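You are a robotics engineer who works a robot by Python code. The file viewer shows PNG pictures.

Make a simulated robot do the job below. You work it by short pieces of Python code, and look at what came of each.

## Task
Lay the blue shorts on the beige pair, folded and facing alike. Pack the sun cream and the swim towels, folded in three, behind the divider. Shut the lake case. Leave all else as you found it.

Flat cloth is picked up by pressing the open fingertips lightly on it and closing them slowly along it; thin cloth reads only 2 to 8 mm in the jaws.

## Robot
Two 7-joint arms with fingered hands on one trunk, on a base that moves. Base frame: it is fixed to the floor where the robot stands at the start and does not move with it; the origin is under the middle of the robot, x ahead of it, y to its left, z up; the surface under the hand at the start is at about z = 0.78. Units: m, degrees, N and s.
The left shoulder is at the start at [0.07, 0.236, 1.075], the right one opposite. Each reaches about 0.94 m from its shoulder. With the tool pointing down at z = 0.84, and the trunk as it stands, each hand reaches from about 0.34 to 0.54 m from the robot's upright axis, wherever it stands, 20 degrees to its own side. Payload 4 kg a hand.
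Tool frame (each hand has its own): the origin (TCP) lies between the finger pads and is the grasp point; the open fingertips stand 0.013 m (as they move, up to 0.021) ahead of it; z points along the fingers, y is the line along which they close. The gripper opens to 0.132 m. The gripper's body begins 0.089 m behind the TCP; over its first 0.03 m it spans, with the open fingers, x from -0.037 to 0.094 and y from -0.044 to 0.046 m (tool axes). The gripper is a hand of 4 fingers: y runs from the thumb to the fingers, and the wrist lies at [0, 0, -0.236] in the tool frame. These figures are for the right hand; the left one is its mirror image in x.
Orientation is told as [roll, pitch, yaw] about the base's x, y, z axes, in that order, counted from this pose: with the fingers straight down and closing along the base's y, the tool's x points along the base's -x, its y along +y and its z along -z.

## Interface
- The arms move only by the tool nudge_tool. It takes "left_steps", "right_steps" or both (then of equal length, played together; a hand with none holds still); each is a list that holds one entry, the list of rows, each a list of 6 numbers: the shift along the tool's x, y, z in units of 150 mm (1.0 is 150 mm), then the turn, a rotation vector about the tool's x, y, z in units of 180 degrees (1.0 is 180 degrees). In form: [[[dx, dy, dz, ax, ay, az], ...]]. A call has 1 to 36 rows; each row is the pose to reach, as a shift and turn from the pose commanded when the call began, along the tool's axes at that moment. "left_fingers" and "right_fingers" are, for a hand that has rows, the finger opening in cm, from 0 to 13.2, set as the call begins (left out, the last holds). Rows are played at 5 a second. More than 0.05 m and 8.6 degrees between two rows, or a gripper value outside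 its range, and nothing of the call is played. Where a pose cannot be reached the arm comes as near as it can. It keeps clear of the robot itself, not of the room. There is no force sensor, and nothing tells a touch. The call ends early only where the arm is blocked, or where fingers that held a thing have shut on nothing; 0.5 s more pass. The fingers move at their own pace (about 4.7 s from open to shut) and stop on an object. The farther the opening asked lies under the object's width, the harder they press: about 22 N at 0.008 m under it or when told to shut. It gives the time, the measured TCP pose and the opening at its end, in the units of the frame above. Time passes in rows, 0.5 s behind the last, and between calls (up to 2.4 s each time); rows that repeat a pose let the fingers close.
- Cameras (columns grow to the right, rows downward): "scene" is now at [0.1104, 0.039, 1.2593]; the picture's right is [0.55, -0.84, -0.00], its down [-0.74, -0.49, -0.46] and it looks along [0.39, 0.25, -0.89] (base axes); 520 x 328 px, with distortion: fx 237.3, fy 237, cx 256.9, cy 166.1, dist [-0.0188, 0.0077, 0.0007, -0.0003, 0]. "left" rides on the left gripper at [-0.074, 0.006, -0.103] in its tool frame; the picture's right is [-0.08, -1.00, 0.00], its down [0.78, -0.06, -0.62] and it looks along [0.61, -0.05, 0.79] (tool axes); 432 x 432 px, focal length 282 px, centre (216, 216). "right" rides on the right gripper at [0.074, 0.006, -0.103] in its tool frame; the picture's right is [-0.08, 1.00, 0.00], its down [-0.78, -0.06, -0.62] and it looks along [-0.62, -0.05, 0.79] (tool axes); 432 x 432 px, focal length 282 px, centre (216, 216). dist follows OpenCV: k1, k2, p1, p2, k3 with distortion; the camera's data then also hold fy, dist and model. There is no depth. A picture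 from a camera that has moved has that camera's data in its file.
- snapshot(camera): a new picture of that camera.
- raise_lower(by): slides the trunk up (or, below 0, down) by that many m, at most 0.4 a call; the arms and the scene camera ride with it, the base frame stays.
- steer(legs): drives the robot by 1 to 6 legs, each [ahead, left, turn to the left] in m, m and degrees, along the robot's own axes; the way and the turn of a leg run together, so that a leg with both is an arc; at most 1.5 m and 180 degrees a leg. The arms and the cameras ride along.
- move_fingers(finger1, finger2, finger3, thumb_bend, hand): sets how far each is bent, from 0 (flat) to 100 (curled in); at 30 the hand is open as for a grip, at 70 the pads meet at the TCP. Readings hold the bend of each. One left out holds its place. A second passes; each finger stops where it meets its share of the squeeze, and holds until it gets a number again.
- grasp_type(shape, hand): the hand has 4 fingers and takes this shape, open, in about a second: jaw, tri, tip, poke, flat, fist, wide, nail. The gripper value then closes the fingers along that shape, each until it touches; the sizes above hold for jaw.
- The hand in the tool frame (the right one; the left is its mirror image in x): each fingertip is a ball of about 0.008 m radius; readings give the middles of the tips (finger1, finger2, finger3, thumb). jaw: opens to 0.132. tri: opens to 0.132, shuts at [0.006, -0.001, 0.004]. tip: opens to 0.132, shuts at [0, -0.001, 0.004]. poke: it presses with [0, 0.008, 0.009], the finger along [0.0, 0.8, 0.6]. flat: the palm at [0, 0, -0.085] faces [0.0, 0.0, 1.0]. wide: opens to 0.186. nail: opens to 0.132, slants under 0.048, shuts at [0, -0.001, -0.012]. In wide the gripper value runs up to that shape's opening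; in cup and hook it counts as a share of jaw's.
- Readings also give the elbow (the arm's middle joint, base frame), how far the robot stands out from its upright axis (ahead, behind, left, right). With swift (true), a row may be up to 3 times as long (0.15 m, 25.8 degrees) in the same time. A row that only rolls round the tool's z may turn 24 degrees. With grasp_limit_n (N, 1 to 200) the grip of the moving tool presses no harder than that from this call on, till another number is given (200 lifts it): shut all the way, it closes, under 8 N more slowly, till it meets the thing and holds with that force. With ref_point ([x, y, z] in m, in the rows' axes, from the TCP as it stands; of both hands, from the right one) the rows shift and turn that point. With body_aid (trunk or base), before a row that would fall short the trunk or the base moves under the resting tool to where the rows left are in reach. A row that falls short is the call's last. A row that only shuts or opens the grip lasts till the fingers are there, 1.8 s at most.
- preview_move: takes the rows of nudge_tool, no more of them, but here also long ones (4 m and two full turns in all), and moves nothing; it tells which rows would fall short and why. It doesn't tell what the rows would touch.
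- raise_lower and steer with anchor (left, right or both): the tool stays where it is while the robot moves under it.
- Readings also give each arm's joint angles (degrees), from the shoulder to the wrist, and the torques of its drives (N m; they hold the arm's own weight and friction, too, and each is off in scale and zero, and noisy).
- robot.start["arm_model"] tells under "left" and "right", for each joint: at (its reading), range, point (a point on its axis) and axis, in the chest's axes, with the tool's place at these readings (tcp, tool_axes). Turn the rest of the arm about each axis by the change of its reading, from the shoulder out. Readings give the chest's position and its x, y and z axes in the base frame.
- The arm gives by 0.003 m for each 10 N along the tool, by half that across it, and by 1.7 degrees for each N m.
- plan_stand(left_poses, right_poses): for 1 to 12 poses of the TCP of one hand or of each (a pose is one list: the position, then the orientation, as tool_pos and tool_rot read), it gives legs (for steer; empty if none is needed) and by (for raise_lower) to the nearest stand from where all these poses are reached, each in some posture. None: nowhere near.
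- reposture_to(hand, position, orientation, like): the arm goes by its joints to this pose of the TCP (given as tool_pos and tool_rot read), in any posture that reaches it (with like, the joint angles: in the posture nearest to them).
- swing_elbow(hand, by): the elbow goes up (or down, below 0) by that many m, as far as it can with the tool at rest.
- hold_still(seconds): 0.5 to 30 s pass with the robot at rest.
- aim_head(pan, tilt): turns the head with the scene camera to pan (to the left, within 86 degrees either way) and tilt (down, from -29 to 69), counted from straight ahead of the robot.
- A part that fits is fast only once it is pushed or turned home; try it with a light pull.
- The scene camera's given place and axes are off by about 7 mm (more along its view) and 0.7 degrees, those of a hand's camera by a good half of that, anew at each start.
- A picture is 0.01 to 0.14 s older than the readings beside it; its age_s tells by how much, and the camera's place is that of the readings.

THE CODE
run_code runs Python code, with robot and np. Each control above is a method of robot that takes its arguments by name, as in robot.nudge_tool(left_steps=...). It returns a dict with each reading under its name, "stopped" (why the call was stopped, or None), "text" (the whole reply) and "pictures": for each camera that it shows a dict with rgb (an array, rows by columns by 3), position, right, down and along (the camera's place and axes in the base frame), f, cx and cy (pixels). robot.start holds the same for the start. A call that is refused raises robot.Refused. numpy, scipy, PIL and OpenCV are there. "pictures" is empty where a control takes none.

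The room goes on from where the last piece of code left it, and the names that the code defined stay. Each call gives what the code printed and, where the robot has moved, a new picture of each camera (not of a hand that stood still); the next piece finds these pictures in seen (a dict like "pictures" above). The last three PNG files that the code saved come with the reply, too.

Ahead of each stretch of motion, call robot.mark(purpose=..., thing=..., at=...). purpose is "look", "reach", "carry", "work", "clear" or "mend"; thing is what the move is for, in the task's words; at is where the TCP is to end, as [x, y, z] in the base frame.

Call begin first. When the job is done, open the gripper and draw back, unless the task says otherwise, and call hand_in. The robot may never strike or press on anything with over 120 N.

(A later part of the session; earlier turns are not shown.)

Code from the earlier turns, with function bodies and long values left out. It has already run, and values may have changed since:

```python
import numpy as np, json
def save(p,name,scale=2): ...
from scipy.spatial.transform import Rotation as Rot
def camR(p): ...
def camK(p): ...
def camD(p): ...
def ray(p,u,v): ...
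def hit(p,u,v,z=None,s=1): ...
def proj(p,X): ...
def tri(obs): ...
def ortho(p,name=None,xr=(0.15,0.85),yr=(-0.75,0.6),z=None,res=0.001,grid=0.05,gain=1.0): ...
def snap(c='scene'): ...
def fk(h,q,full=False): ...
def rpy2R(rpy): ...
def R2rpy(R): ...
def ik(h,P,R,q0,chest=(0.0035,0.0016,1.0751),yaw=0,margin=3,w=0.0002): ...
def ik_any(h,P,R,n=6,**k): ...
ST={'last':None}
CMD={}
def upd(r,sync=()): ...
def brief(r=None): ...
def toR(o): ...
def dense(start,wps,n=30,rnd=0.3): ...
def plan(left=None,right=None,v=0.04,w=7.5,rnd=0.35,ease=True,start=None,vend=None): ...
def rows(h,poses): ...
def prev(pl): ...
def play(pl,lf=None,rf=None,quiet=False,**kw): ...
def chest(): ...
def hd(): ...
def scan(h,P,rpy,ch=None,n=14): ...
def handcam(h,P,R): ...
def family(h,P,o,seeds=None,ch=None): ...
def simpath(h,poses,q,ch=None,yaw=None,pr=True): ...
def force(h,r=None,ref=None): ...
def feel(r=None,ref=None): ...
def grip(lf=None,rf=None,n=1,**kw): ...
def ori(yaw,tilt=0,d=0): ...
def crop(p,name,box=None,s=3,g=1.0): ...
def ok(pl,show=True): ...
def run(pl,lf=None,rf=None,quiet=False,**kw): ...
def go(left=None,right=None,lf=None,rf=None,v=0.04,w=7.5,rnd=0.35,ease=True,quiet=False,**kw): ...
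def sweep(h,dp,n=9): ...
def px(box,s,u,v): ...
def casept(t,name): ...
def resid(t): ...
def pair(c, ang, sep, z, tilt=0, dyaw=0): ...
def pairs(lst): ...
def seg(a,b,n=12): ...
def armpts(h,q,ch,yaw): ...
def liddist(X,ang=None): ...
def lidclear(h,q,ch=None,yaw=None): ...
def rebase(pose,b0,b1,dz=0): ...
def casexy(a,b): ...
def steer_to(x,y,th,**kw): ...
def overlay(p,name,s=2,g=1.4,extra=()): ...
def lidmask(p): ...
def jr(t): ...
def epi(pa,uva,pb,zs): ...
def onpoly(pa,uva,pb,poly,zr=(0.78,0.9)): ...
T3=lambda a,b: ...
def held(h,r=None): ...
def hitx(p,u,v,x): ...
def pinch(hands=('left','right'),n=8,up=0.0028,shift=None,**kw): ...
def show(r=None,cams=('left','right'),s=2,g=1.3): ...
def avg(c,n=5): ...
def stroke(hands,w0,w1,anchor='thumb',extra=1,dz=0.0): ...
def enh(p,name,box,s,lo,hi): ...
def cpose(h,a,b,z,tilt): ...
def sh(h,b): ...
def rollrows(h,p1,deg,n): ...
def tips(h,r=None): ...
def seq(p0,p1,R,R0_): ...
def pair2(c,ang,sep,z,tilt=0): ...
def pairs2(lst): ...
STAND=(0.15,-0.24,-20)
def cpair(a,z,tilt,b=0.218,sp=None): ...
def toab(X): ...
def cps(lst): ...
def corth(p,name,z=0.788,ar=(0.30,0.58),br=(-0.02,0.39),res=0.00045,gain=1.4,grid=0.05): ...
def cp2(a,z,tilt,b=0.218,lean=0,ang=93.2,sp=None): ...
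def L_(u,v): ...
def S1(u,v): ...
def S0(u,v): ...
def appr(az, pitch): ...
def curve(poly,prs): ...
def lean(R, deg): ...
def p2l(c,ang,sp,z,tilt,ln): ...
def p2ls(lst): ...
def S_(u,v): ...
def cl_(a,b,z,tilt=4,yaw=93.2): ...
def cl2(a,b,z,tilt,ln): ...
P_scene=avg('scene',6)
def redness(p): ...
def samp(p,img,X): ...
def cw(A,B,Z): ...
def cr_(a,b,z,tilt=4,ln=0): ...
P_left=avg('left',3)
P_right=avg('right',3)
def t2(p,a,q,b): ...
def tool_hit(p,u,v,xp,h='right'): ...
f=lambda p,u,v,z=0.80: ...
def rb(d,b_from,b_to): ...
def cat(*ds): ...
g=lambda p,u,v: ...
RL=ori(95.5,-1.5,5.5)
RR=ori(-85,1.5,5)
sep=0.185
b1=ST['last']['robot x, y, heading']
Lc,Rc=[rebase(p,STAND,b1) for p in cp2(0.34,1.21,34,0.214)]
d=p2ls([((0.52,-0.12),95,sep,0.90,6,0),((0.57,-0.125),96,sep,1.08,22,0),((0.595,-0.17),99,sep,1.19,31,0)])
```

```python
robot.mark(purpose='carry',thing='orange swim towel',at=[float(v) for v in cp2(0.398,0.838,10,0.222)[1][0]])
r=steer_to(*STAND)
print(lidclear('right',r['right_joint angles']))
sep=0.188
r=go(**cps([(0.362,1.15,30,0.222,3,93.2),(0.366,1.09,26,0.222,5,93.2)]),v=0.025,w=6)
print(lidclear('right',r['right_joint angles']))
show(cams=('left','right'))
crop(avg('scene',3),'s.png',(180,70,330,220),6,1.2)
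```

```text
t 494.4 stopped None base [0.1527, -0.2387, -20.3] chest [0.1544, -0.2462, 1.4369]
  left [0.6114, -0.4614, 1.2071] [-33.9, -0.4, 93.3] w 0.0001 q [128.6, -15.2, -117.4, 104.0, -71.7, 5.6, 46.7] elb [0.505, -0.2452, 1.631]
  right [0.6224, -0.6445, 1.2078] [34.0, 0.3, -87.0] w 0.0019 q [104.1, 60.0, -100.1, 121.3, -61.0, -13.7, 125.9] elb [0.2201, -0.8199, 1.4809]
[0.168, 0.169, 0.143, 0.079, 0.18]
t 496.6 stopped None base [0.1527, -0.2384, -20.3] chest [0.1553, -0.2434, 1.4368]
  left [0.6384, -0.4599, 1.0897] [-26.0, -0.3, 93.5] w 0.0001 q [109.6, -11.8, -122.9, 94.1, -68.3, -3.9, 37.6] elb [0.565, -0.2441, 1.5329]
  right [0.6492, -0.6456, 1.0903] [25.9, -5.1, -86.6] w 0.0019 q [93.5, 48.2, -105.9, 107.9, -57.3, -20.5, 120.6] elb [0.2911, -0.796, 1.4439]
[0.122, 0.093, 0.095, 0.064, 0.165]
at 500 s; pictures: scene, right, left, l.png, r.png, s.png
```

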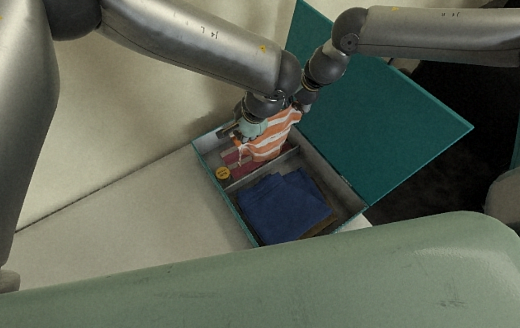

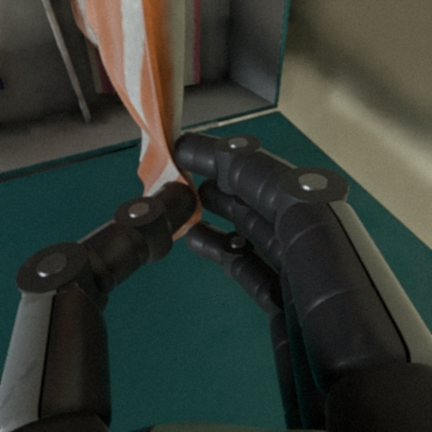

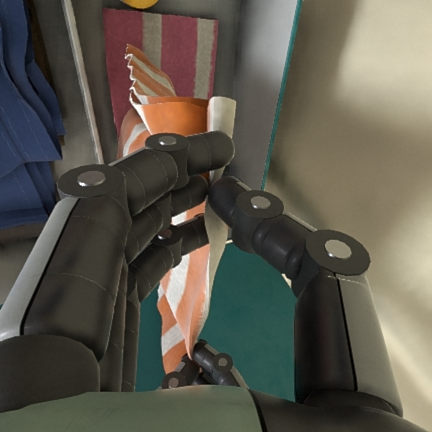

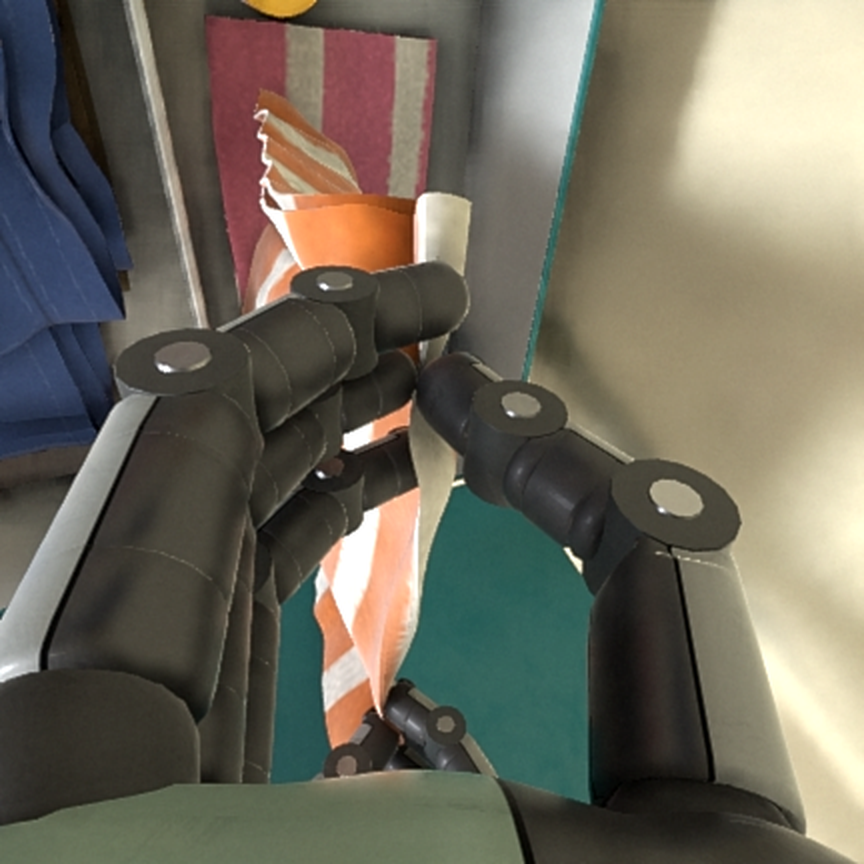

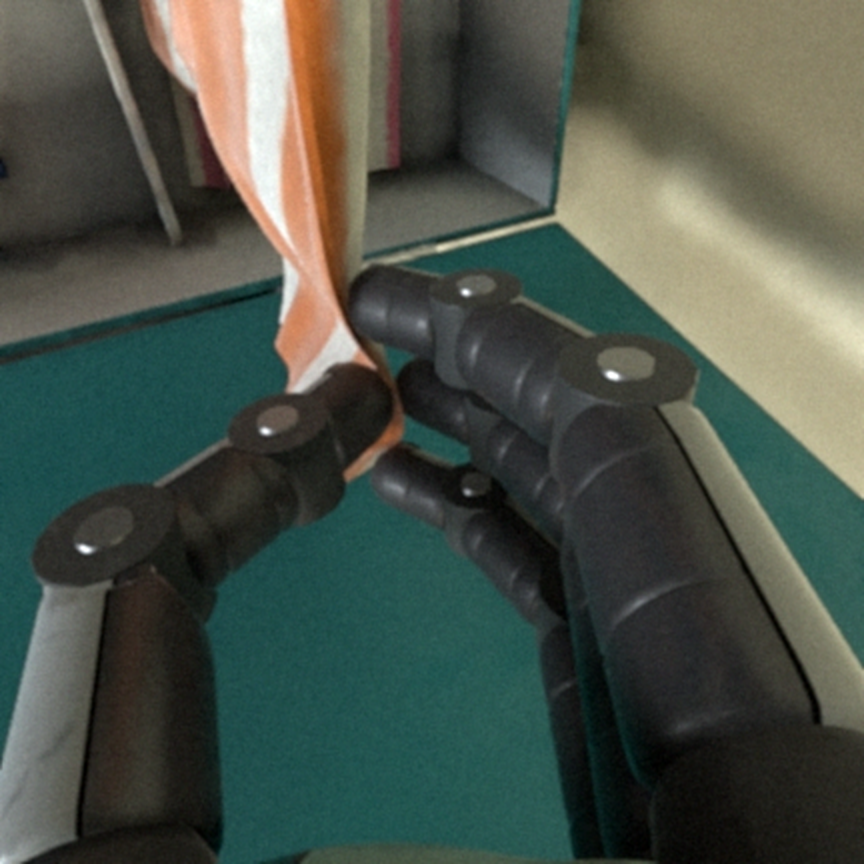

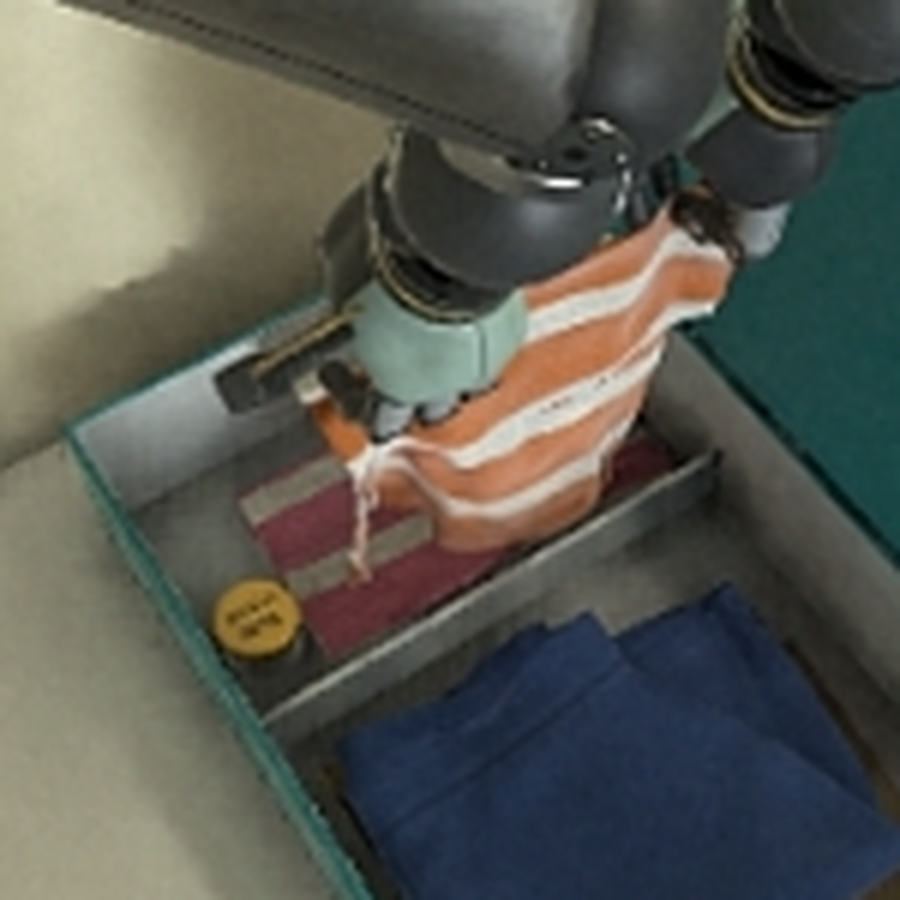

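```python
S=lambda u,v:(P_scene,180+(u+.5)/6-.5,70+(v+.5)/6-.5)
P_scene=snap('scene')
def ab3(X): return np.r_[toab(X)[:2],X[2]].round(3).tolist()
X,e=tri([(P_left,262,90,2),S(362,580)]); print('left corner',ab3(X),e)
for z in (0.825,):
    print('L',[ab3(hit(P_left,u,v,z,2)) for u,v in [(262,90),(340,150),(358,190),(272,222),(247,265),(245,310)]])
    print('S',[ab3(hit(*S(u,v),z)) for u,v in [(362,580),(380,505),(425,510),(445,548),(520,543),(595,512),(607,465),(640,410)]])
    print('R',[ab3(hit(P_right,u,v,z,2)) for u,v in [(142,5),(155,50),(195,92)]])
```

```text
left corner [0.388, 0.109, 0.824] [0.009254630562177658, 0.009254630562177733]
L [[0.39, 0.1, 0.825], [0.433, 0.131, 0.825], [0.445, 0.154, 0.825], [0.389, 0.17, 0.825], [0.371, 0.196, 0.825], [0.366, 0.226, 0.825]]
S [[0.384, 0.118, 0.825], [0.425, 0.157, 0.825], [0.406, 0.179, 0.825], [0.375, 0.174, 0.825], [0.352, 0.217, 0.825], [0.344, 0.27, 0.825], [0.368, 0.298, 0.825], [0.392, 0.342, 0.825]]
R [[0.349, 0.256, 0.825], [0.348, 0.273, 0.825], [0.361, 0.293, 0.825]]
at 500 s; pictures: none, as the robot has not moved
```

```python
d=cps([(0.33,1.103,26,0.222,5,93.2),(0.255,1.10,24,0.222,5,93.2),(0.25,1.075,22,0.222,5,93.2),(0.33,1.068,24,0.222,5,93.2),(0.385,1.035,24,0.222,5,93.2),(0.44,0.995,25,0.222,5,93.2)])
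pl=plan(d['left'],d['right'],0.025,6); print(len(pl['left']),ok(pl))
o=simpath('right',pl['right'],np.array(ST['last']['right_joint angles']),pr=False)
print([min(lidclear('right',q[0])) for q in o])
```

```text
15 True
[0.063, 0.064, 0.064, 0.064, 0.064, 0.06, 0.059, 0.059, 0.058, 0.056, 0.054, 0.052, 0.049, 0.047, 0.046]
at 500 s; pictures: scene
```

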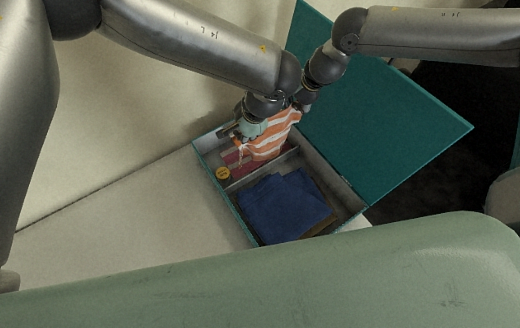

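```python
robot.mark(purpose='work',thing='orange swim towel',at=[float(v) for v in cp2(0.398,0.838,10,0.222)[1][0]])
r=run(pl)
print(lidclear('right',r['right_joint angles']))
show(cams=('left','right'))
crop(avg('scene',3),'s.png',(180,70,330,220),6,1.2)
```

```text
t 503.8 stopped None base [0.1527, -0.2384, -20.3] chest [0.156, -0.2431, 1.4364]
  left [0.7126, -0.4559, 0.9952] [-25.0, -0.2, 93.4] w 0.0001 q [92.6, -7.1, -124.5, 75.4, -64.6, -13.2, 18.7] elb [0.5952, -0.225, 1.434]
  right [0.7227, -0.6425, 0.9952] [24.9, -5.0, -86.9] w 0.0019 q [84.4, 34.3, -109.7, 84.2, -45.9, -17.6, 112.2] elb [0.3591, -0.749, 1.397]
[0.078, 0.05, 0.076, 0.046, 0.147]
at 504 s; pictures: scene, right, left, l.png, r.png, s.png
```

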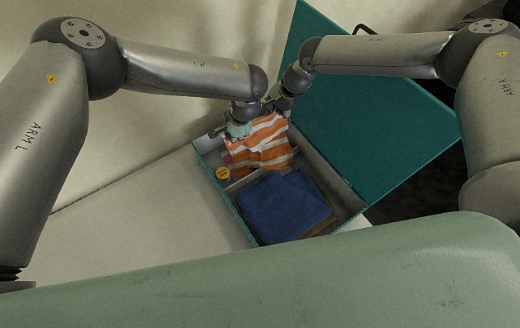

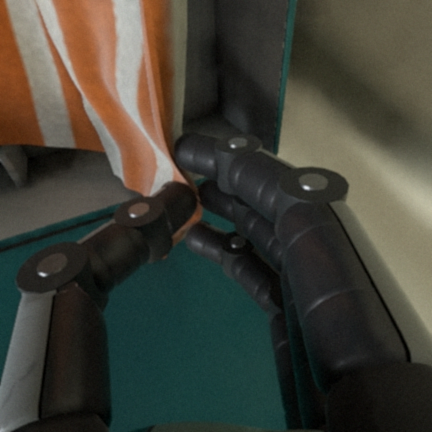

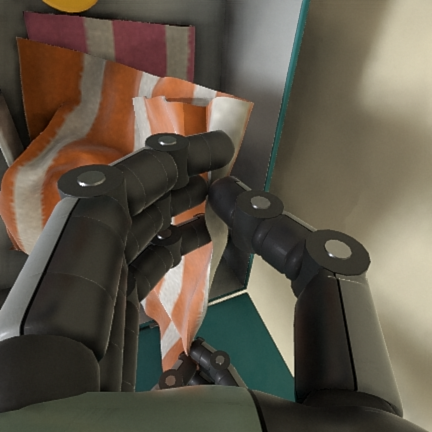

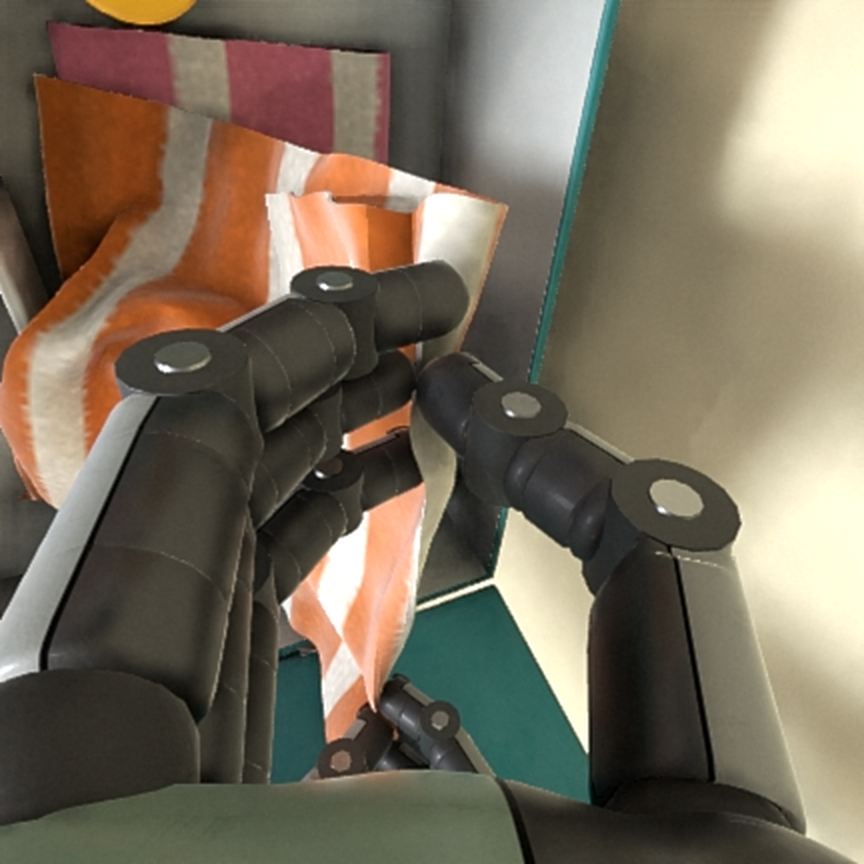

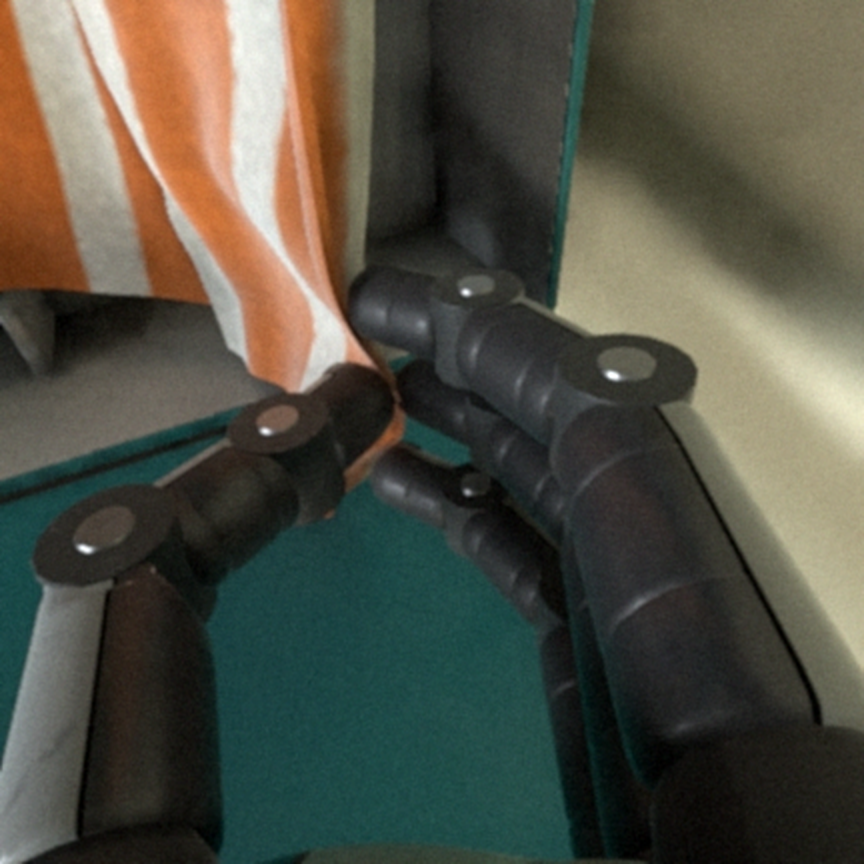

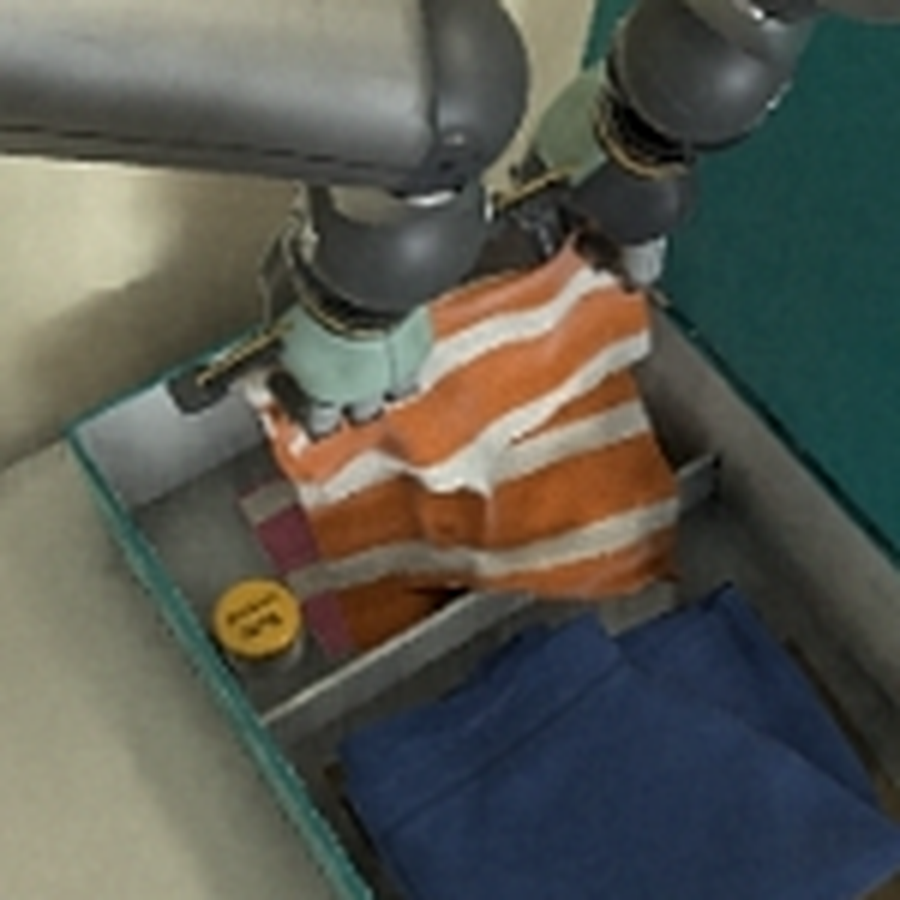

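```python
print(ST['last']['left_tool_pos'],ST['last']['right_tool_pos'],CMD['left'][0].round(3),CMD['right'][0].round(3))
d=cps([(0.475,1.0,27,0.220,5,98),(0.503,1.0,28,0.218,5,102)])
r=go(**d,v=0.018,w=5)
print(lidclear('right',r['right_joint angles']))
show(cams=('left','right'))
crop(avg('scene',3),'s.png',(180,70,330,220),6,1.2)
```

```text
[0.7126, -0.4559, 0.9952] [0.7227, -0.6425, 0.9952] [ 0.712 -0.457  0.995] [ 0.723 -0.645  0.995]
t 505.9 stopped None base [0.1527, -0.2384, -20.3] chest [0.1558, -0.2433, 1.4374]
  left [0.7604, -0.4498, 1.0004] [-28.1, -0.1, 102.0] w 0.0001 q [89.1, -8.4, -122.3, 63.1, -68.6, -13.9, 17.5] elb [0.589, -0.232, 1.416]
  right [0.799, -0.633, 1.0011] [27.2, -4.8, -78.1] w 0.0018 q [83.4, 24.9, -109.2, 65.9, -41.4, -6.3, 98.7] elb [0.3981, -0.708, 1.3901]
[0.085, 0.057, 0.067, 0.046, 0.146]
at 507 s; pictures: scene, right, left, l.png, r.png, s.png
```

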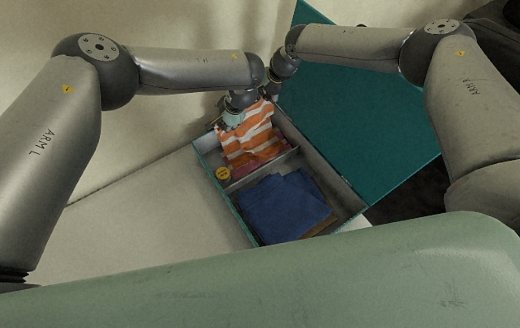

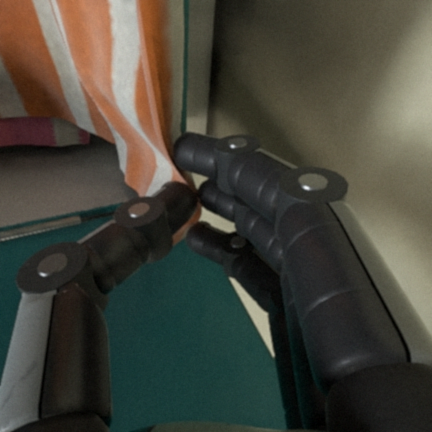

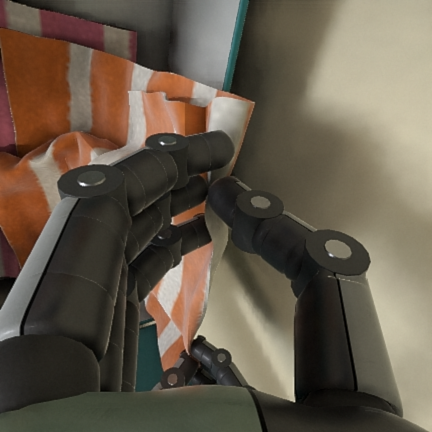

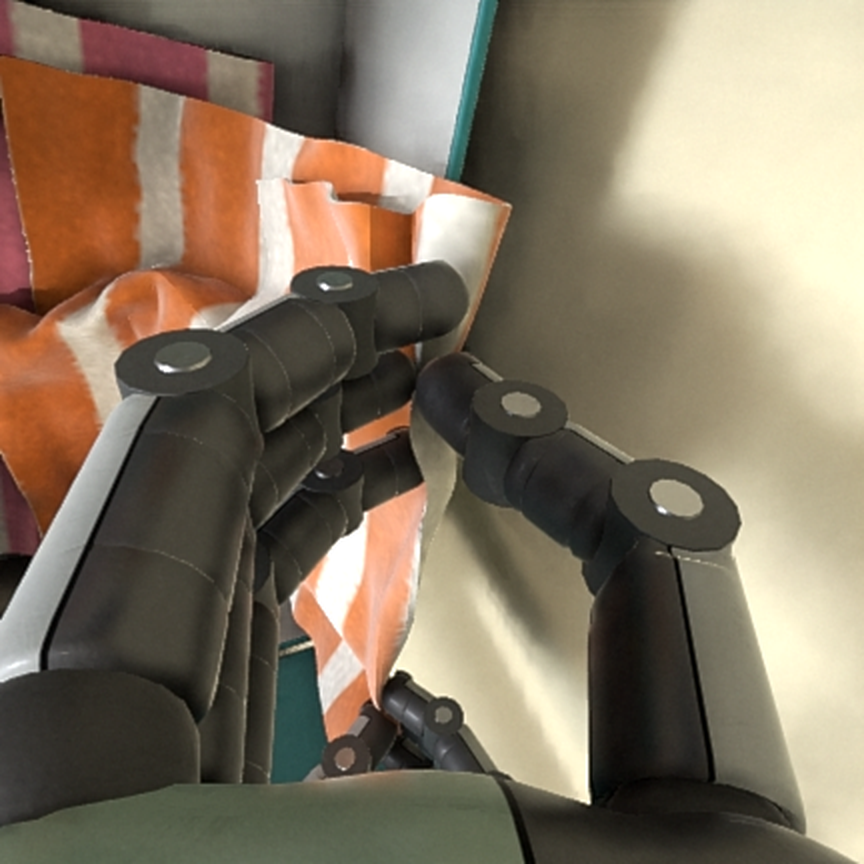

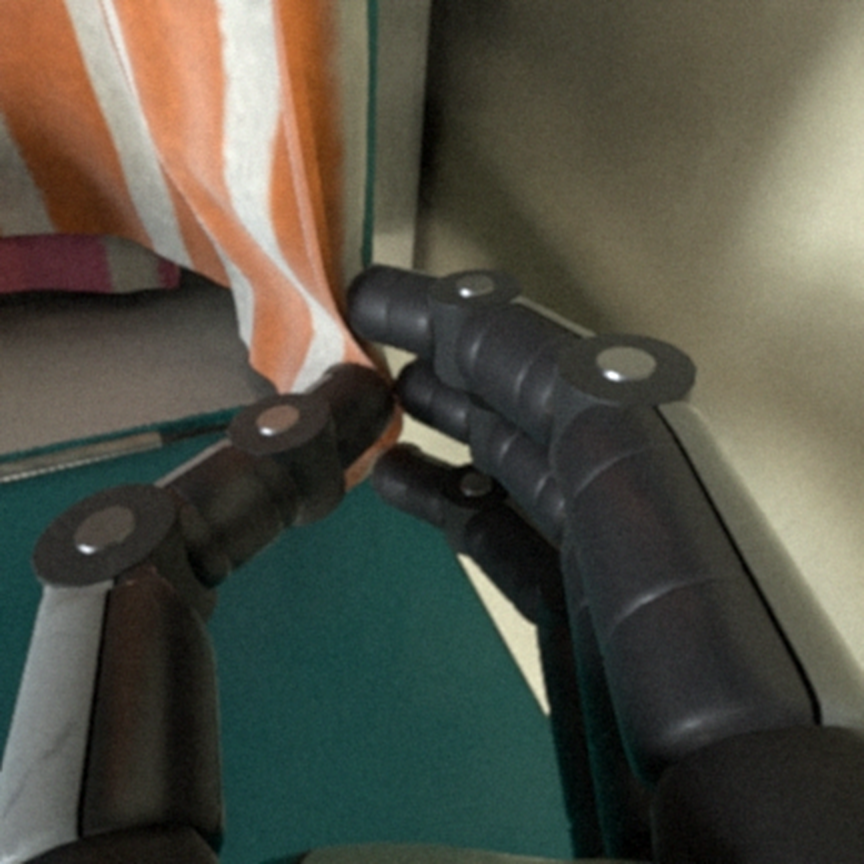

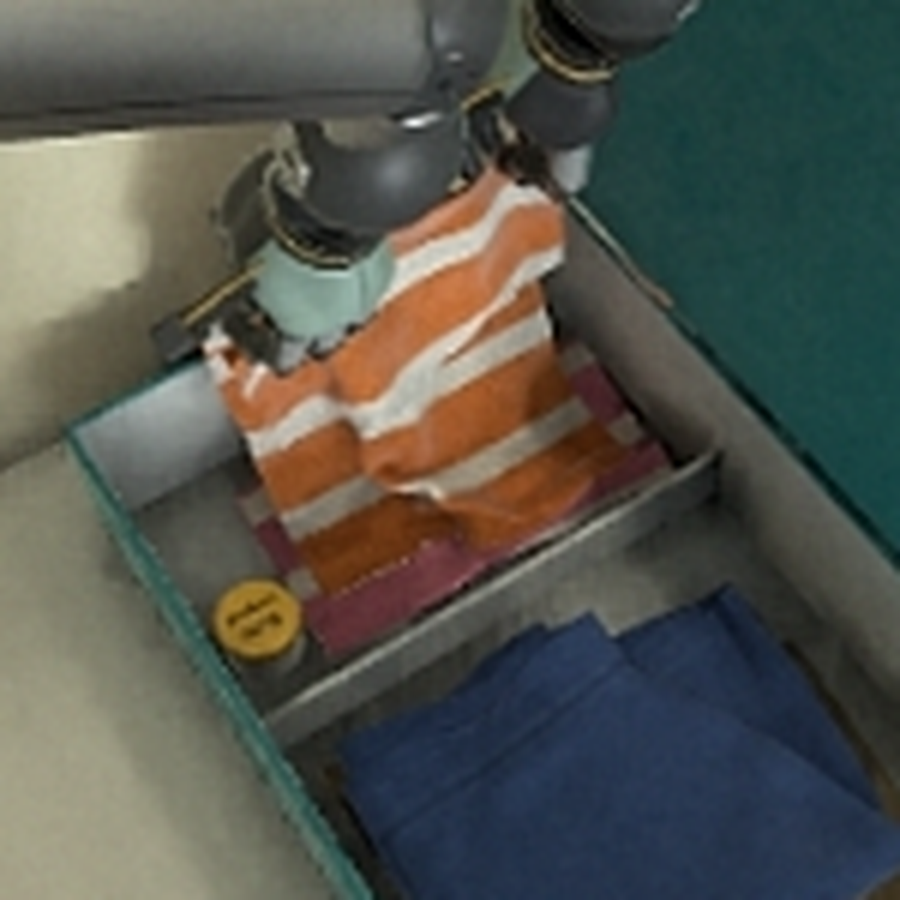

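```python
sep=0.198
for tl,tr in [(8,20),(12,22),(16,24)]:
    dl=cps([(0.45,1.04,(tl+28)/2,0.222,5,96),(0.375,1.088,tl,0.222,5,93.2)]); dr=cps([(0.45,1.04,(tr+28)/2,0.222,5,96),(0.375,1.088,tr,0.222,5,93.2)])
    pl=plan(dl['left'],dr['right'],0.02,4); g_=ok(pl); print(tl,tr,len(pl['left']),g_)
    if g_: break
robot.mark(purpose='mend',thing='orange swim towel',at=[float(v) for v in dr['right'][-1][0]])
r=run(pl)
print(lidclear('right',r['right_joint angles']))
show(cams=('left','right'))
crop(avg('scene',3),'s.png',(180,70,330,220),6,1.2)
```

```text
8 20 10 True
t 509.2 stopped None base [0.1527, -0.2384, -20.3] chest [0.155, -0.2433, 1.4368]
  left [0.6472, -0.4559, 1.0895] [-8.1, 0.0, 93.2] w 0.0002 q [101.9, 0.0, -113.0, 85.4, -70.6, 5.7, 18.7] elb [0.6088, -0.1881, 1.4971]
  right [0.658, -0.6497, 1.0893] [20.5, -4.8, -86.9] w 0.0018 q [95.2, 43.3, -106.6, 101.2, -61.8, -14.2, 121.6] elb [0.317, -0.7818, 1.4531]
[0.13, 0.097, 0.093, 0.06, 0.161]
at 512 s; pictures: scene, right, left, l.png, r.png, s.png
```

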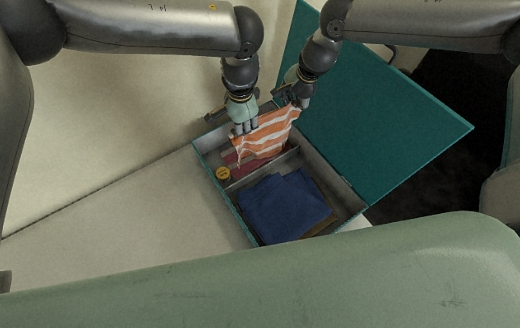

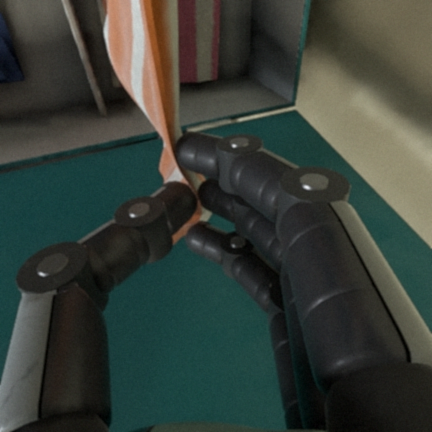

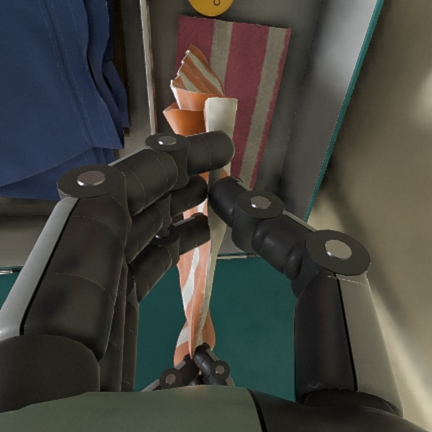

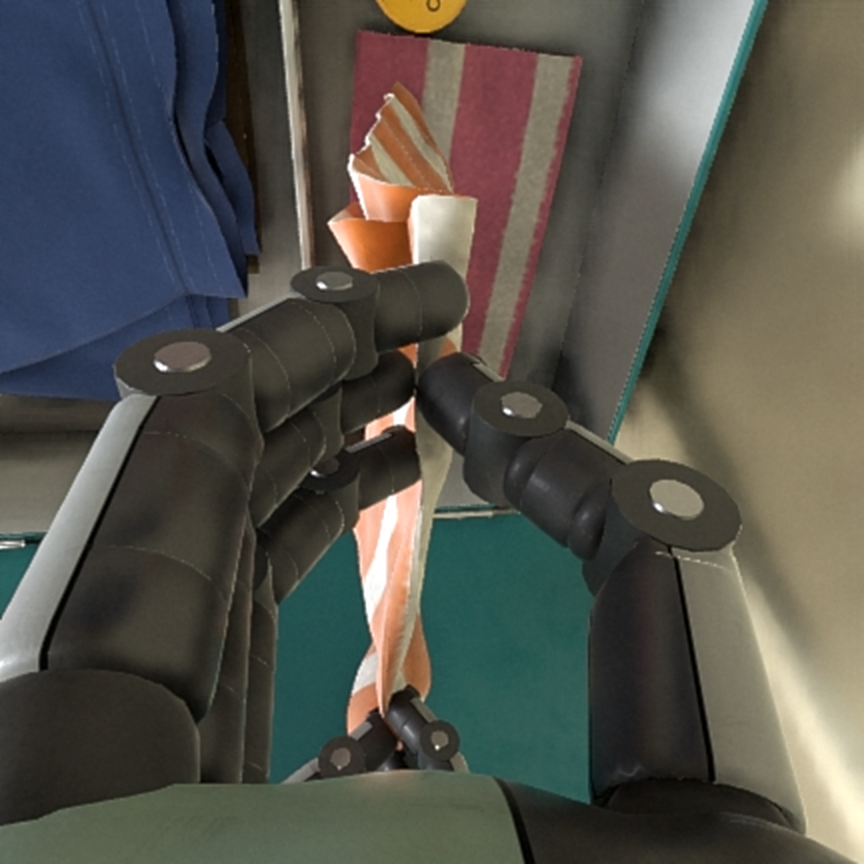

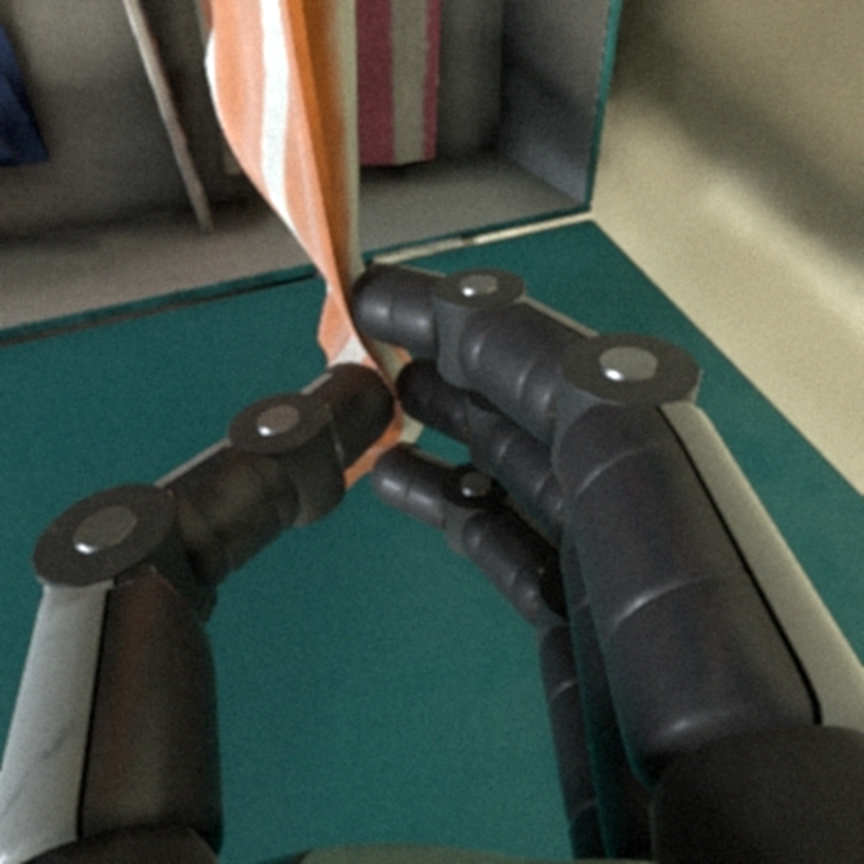

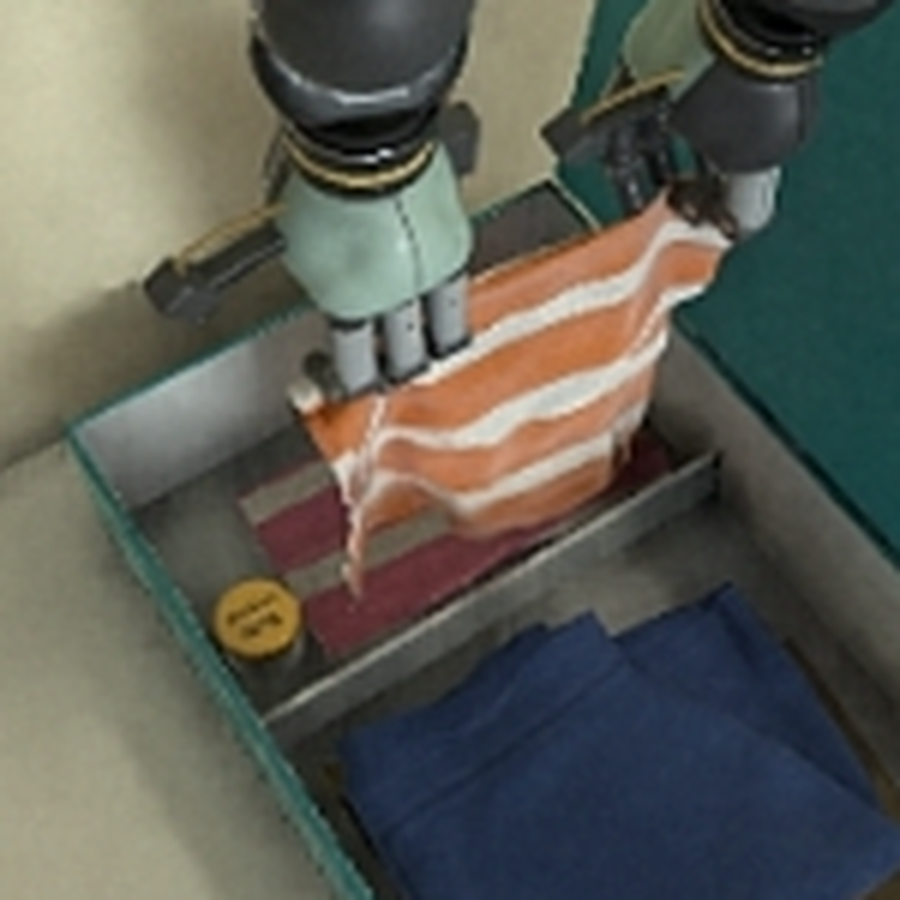

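```python
def cpx(lst):
    out=dict(left=[],right=[])
    for a,z,tl,tr,b,ln,ang,yl,yr in lst:
        L=cp2(a,z,tl,b,ln,ang)[0]; Rr=cp2(a,z,tr,b,ln,ang)[1]
        out['left'].append((L[0],Rot.from_euler('z',yl,degrees=True).as_matrix()@L[1]))
        out['right'].append((Rr[0],Rot.from_euler('z',yr,degrees=True).as_matrix()@Rr[1]))
    return out
sep=0.201
r=go(**cpx([(0.373,1.076,6,16,0.222,5,93.2,-11,-7)]),v=0.02,w=4)
print(lidclear('right',r['right_joint angles']))
show(cams=('left','right'))
crop(avg('scene',3),'s.png',(180,70,330,220),6,1.2)
```

```text
t 513.4 stopped None base [0.1527, -0.2384, -20.3] chest [0.1555, -0.2431, 1.4368]
  left [0.6445, -0.4546, 1.0774] [-6.0, 0.0, 82.2] w 0.0001 q [101.4, 1.1, -114.5, 86.0, -67.3, 6.8, 7.4] elb [0.6119, -0.1811, 1.493]
  right [0.6565, -0.651, 1.077] [15.9, -4.9, -93.8] w 0.0018 q [94.3, 38.8, -106.3, 96.3, -67.0, -12.4, 129.4] elb [0.3399, -0.7672, 1.4499]
[0.128, 0.095, 0.099, 0.06, 0.161]
at 515 s; pictures: scene, right, left, l.png, r.png, s.png
```

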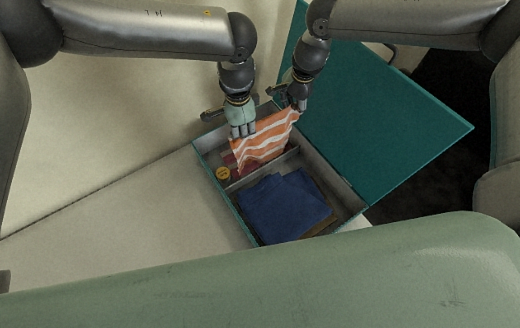

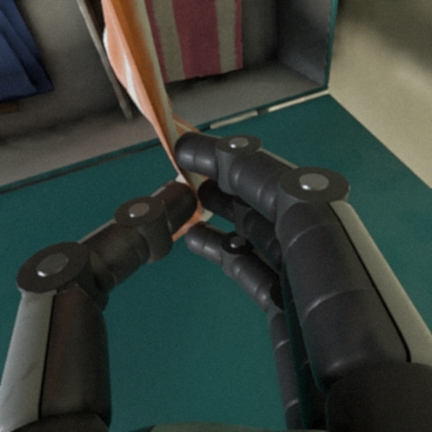

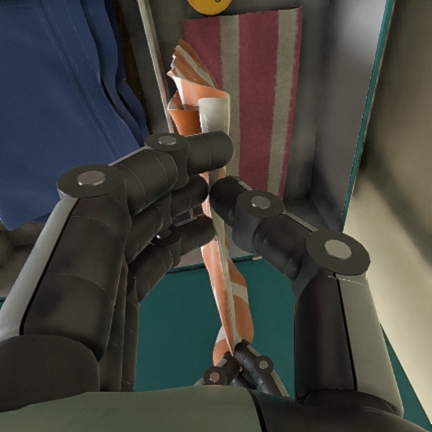

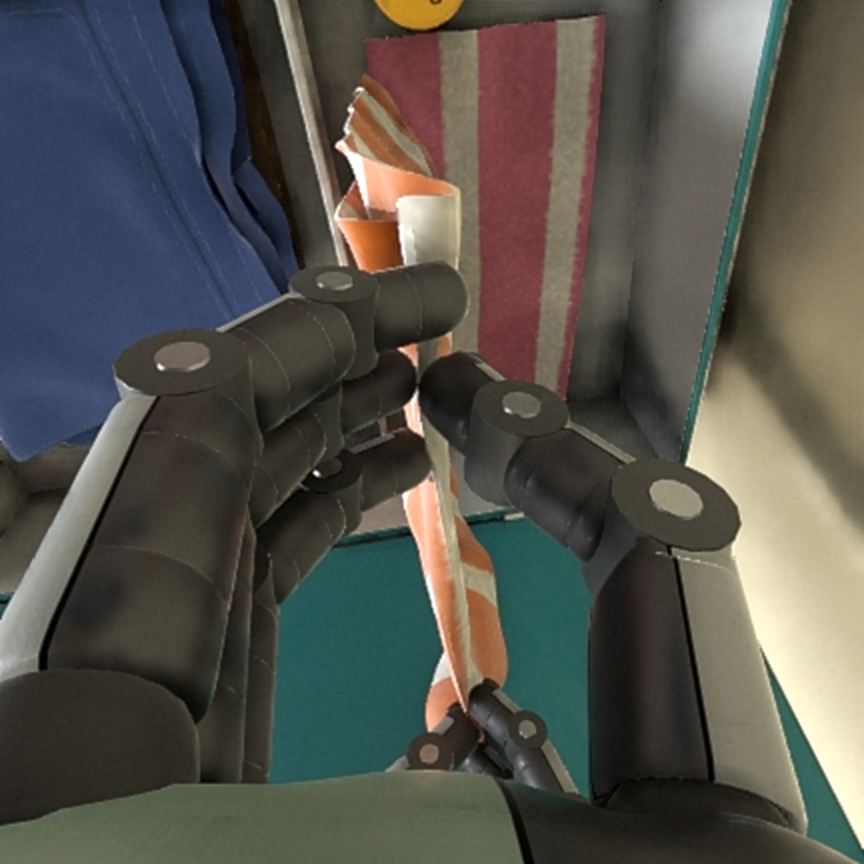

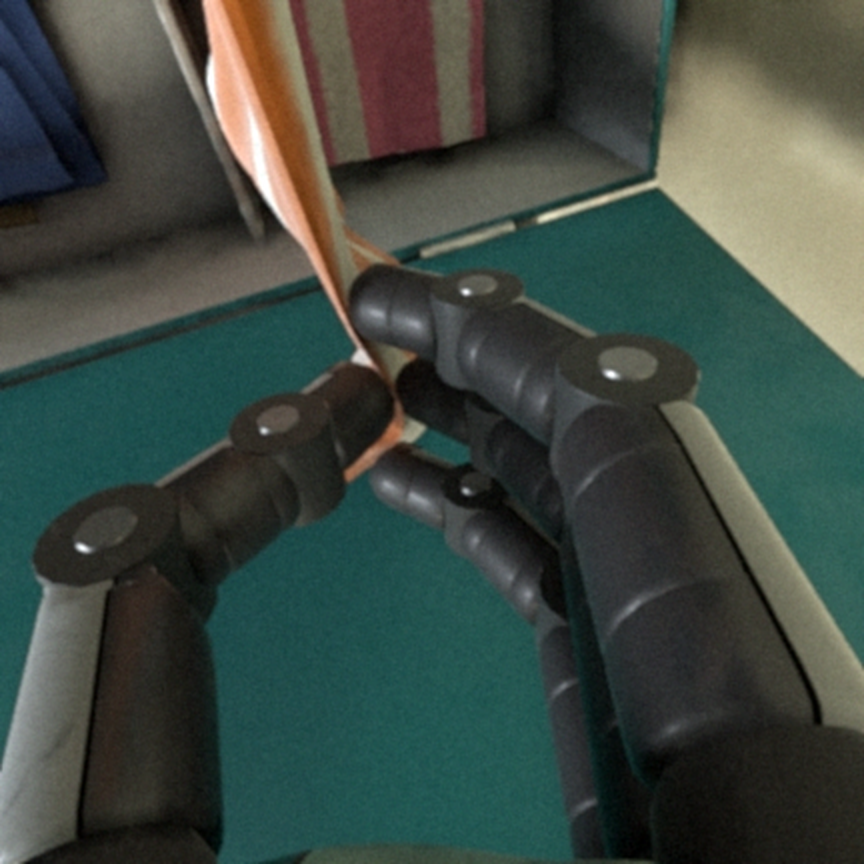

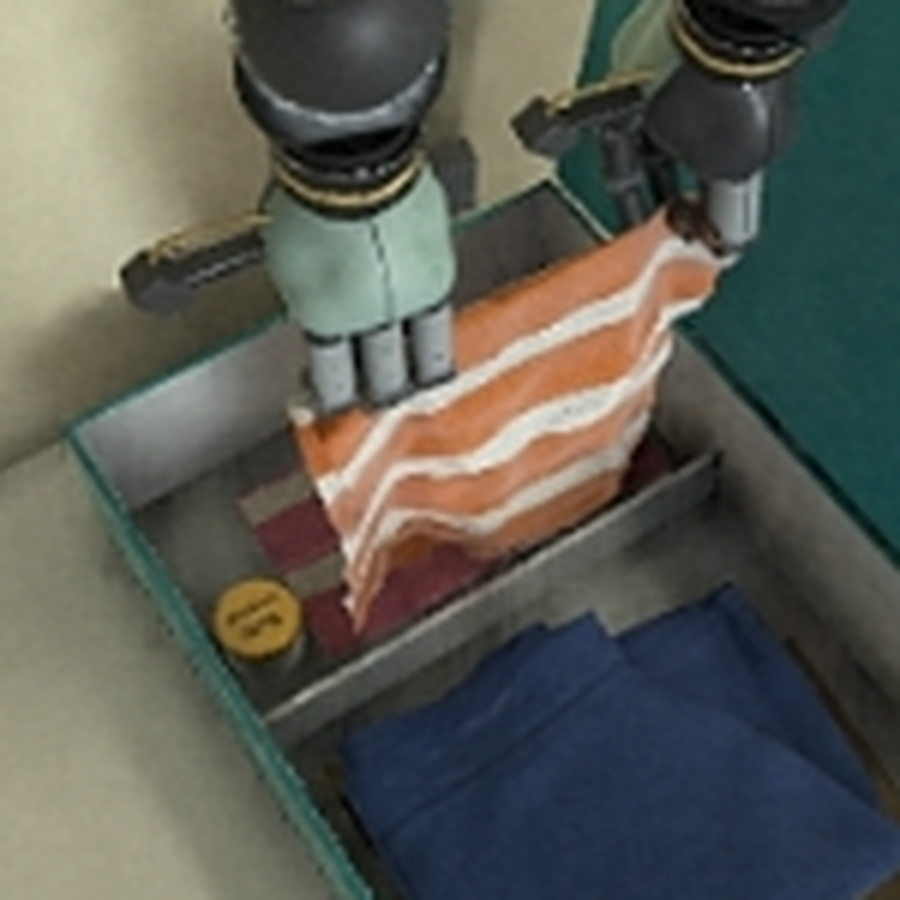

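```python
robot.mark(purpose='work',thing='orange swim towel',at=[float(v) for v in cp2(0.398,0.838,10,0.222)[1][0]])
r=go(**cpx([(0.385,1.058,8,17,0.222,5,93.2,-11,-7),(0.455,0.997,14,21,0.222,5,93.2,-9,-6),(0.487,0.962,19,24,0.222,5,93.2,-7,-4)]),v=0.018,w=4)
print(lidclear('right',r['right_joint angles']))
show(cams=('left','right'))
crop(avg('scene',3),'s.png',(180,70,330,220),6,1.2)
```

```text
t 517.2 stopped None base [0.1527, -0.2384, -20.3] chest [0.1564, -0.2429, 1.4369]
  left [0.7583, -0.4481, 0.9625] [-18.6, 0.2, 86.1] w 0.0 q [87.7, -2.2, -123.8, 64.9, -56.8, -7.4, -2.5] elb [0.608, -0.1981, 1.406]
  right [0.77, -0.6457, 0.9627] [23.8, -4.8, -91.0] w 0.0017 q [80.9, 24.0, -110.4, 66.5, -44.5, -12.6, 112.1] elb [0.3992, -0.7039, 1.374]
[0.074, 0.06, 0.075, 0.038, 0.139]
at 518 s; pictures: scene, right, left, l.png, r.png, s.png
```

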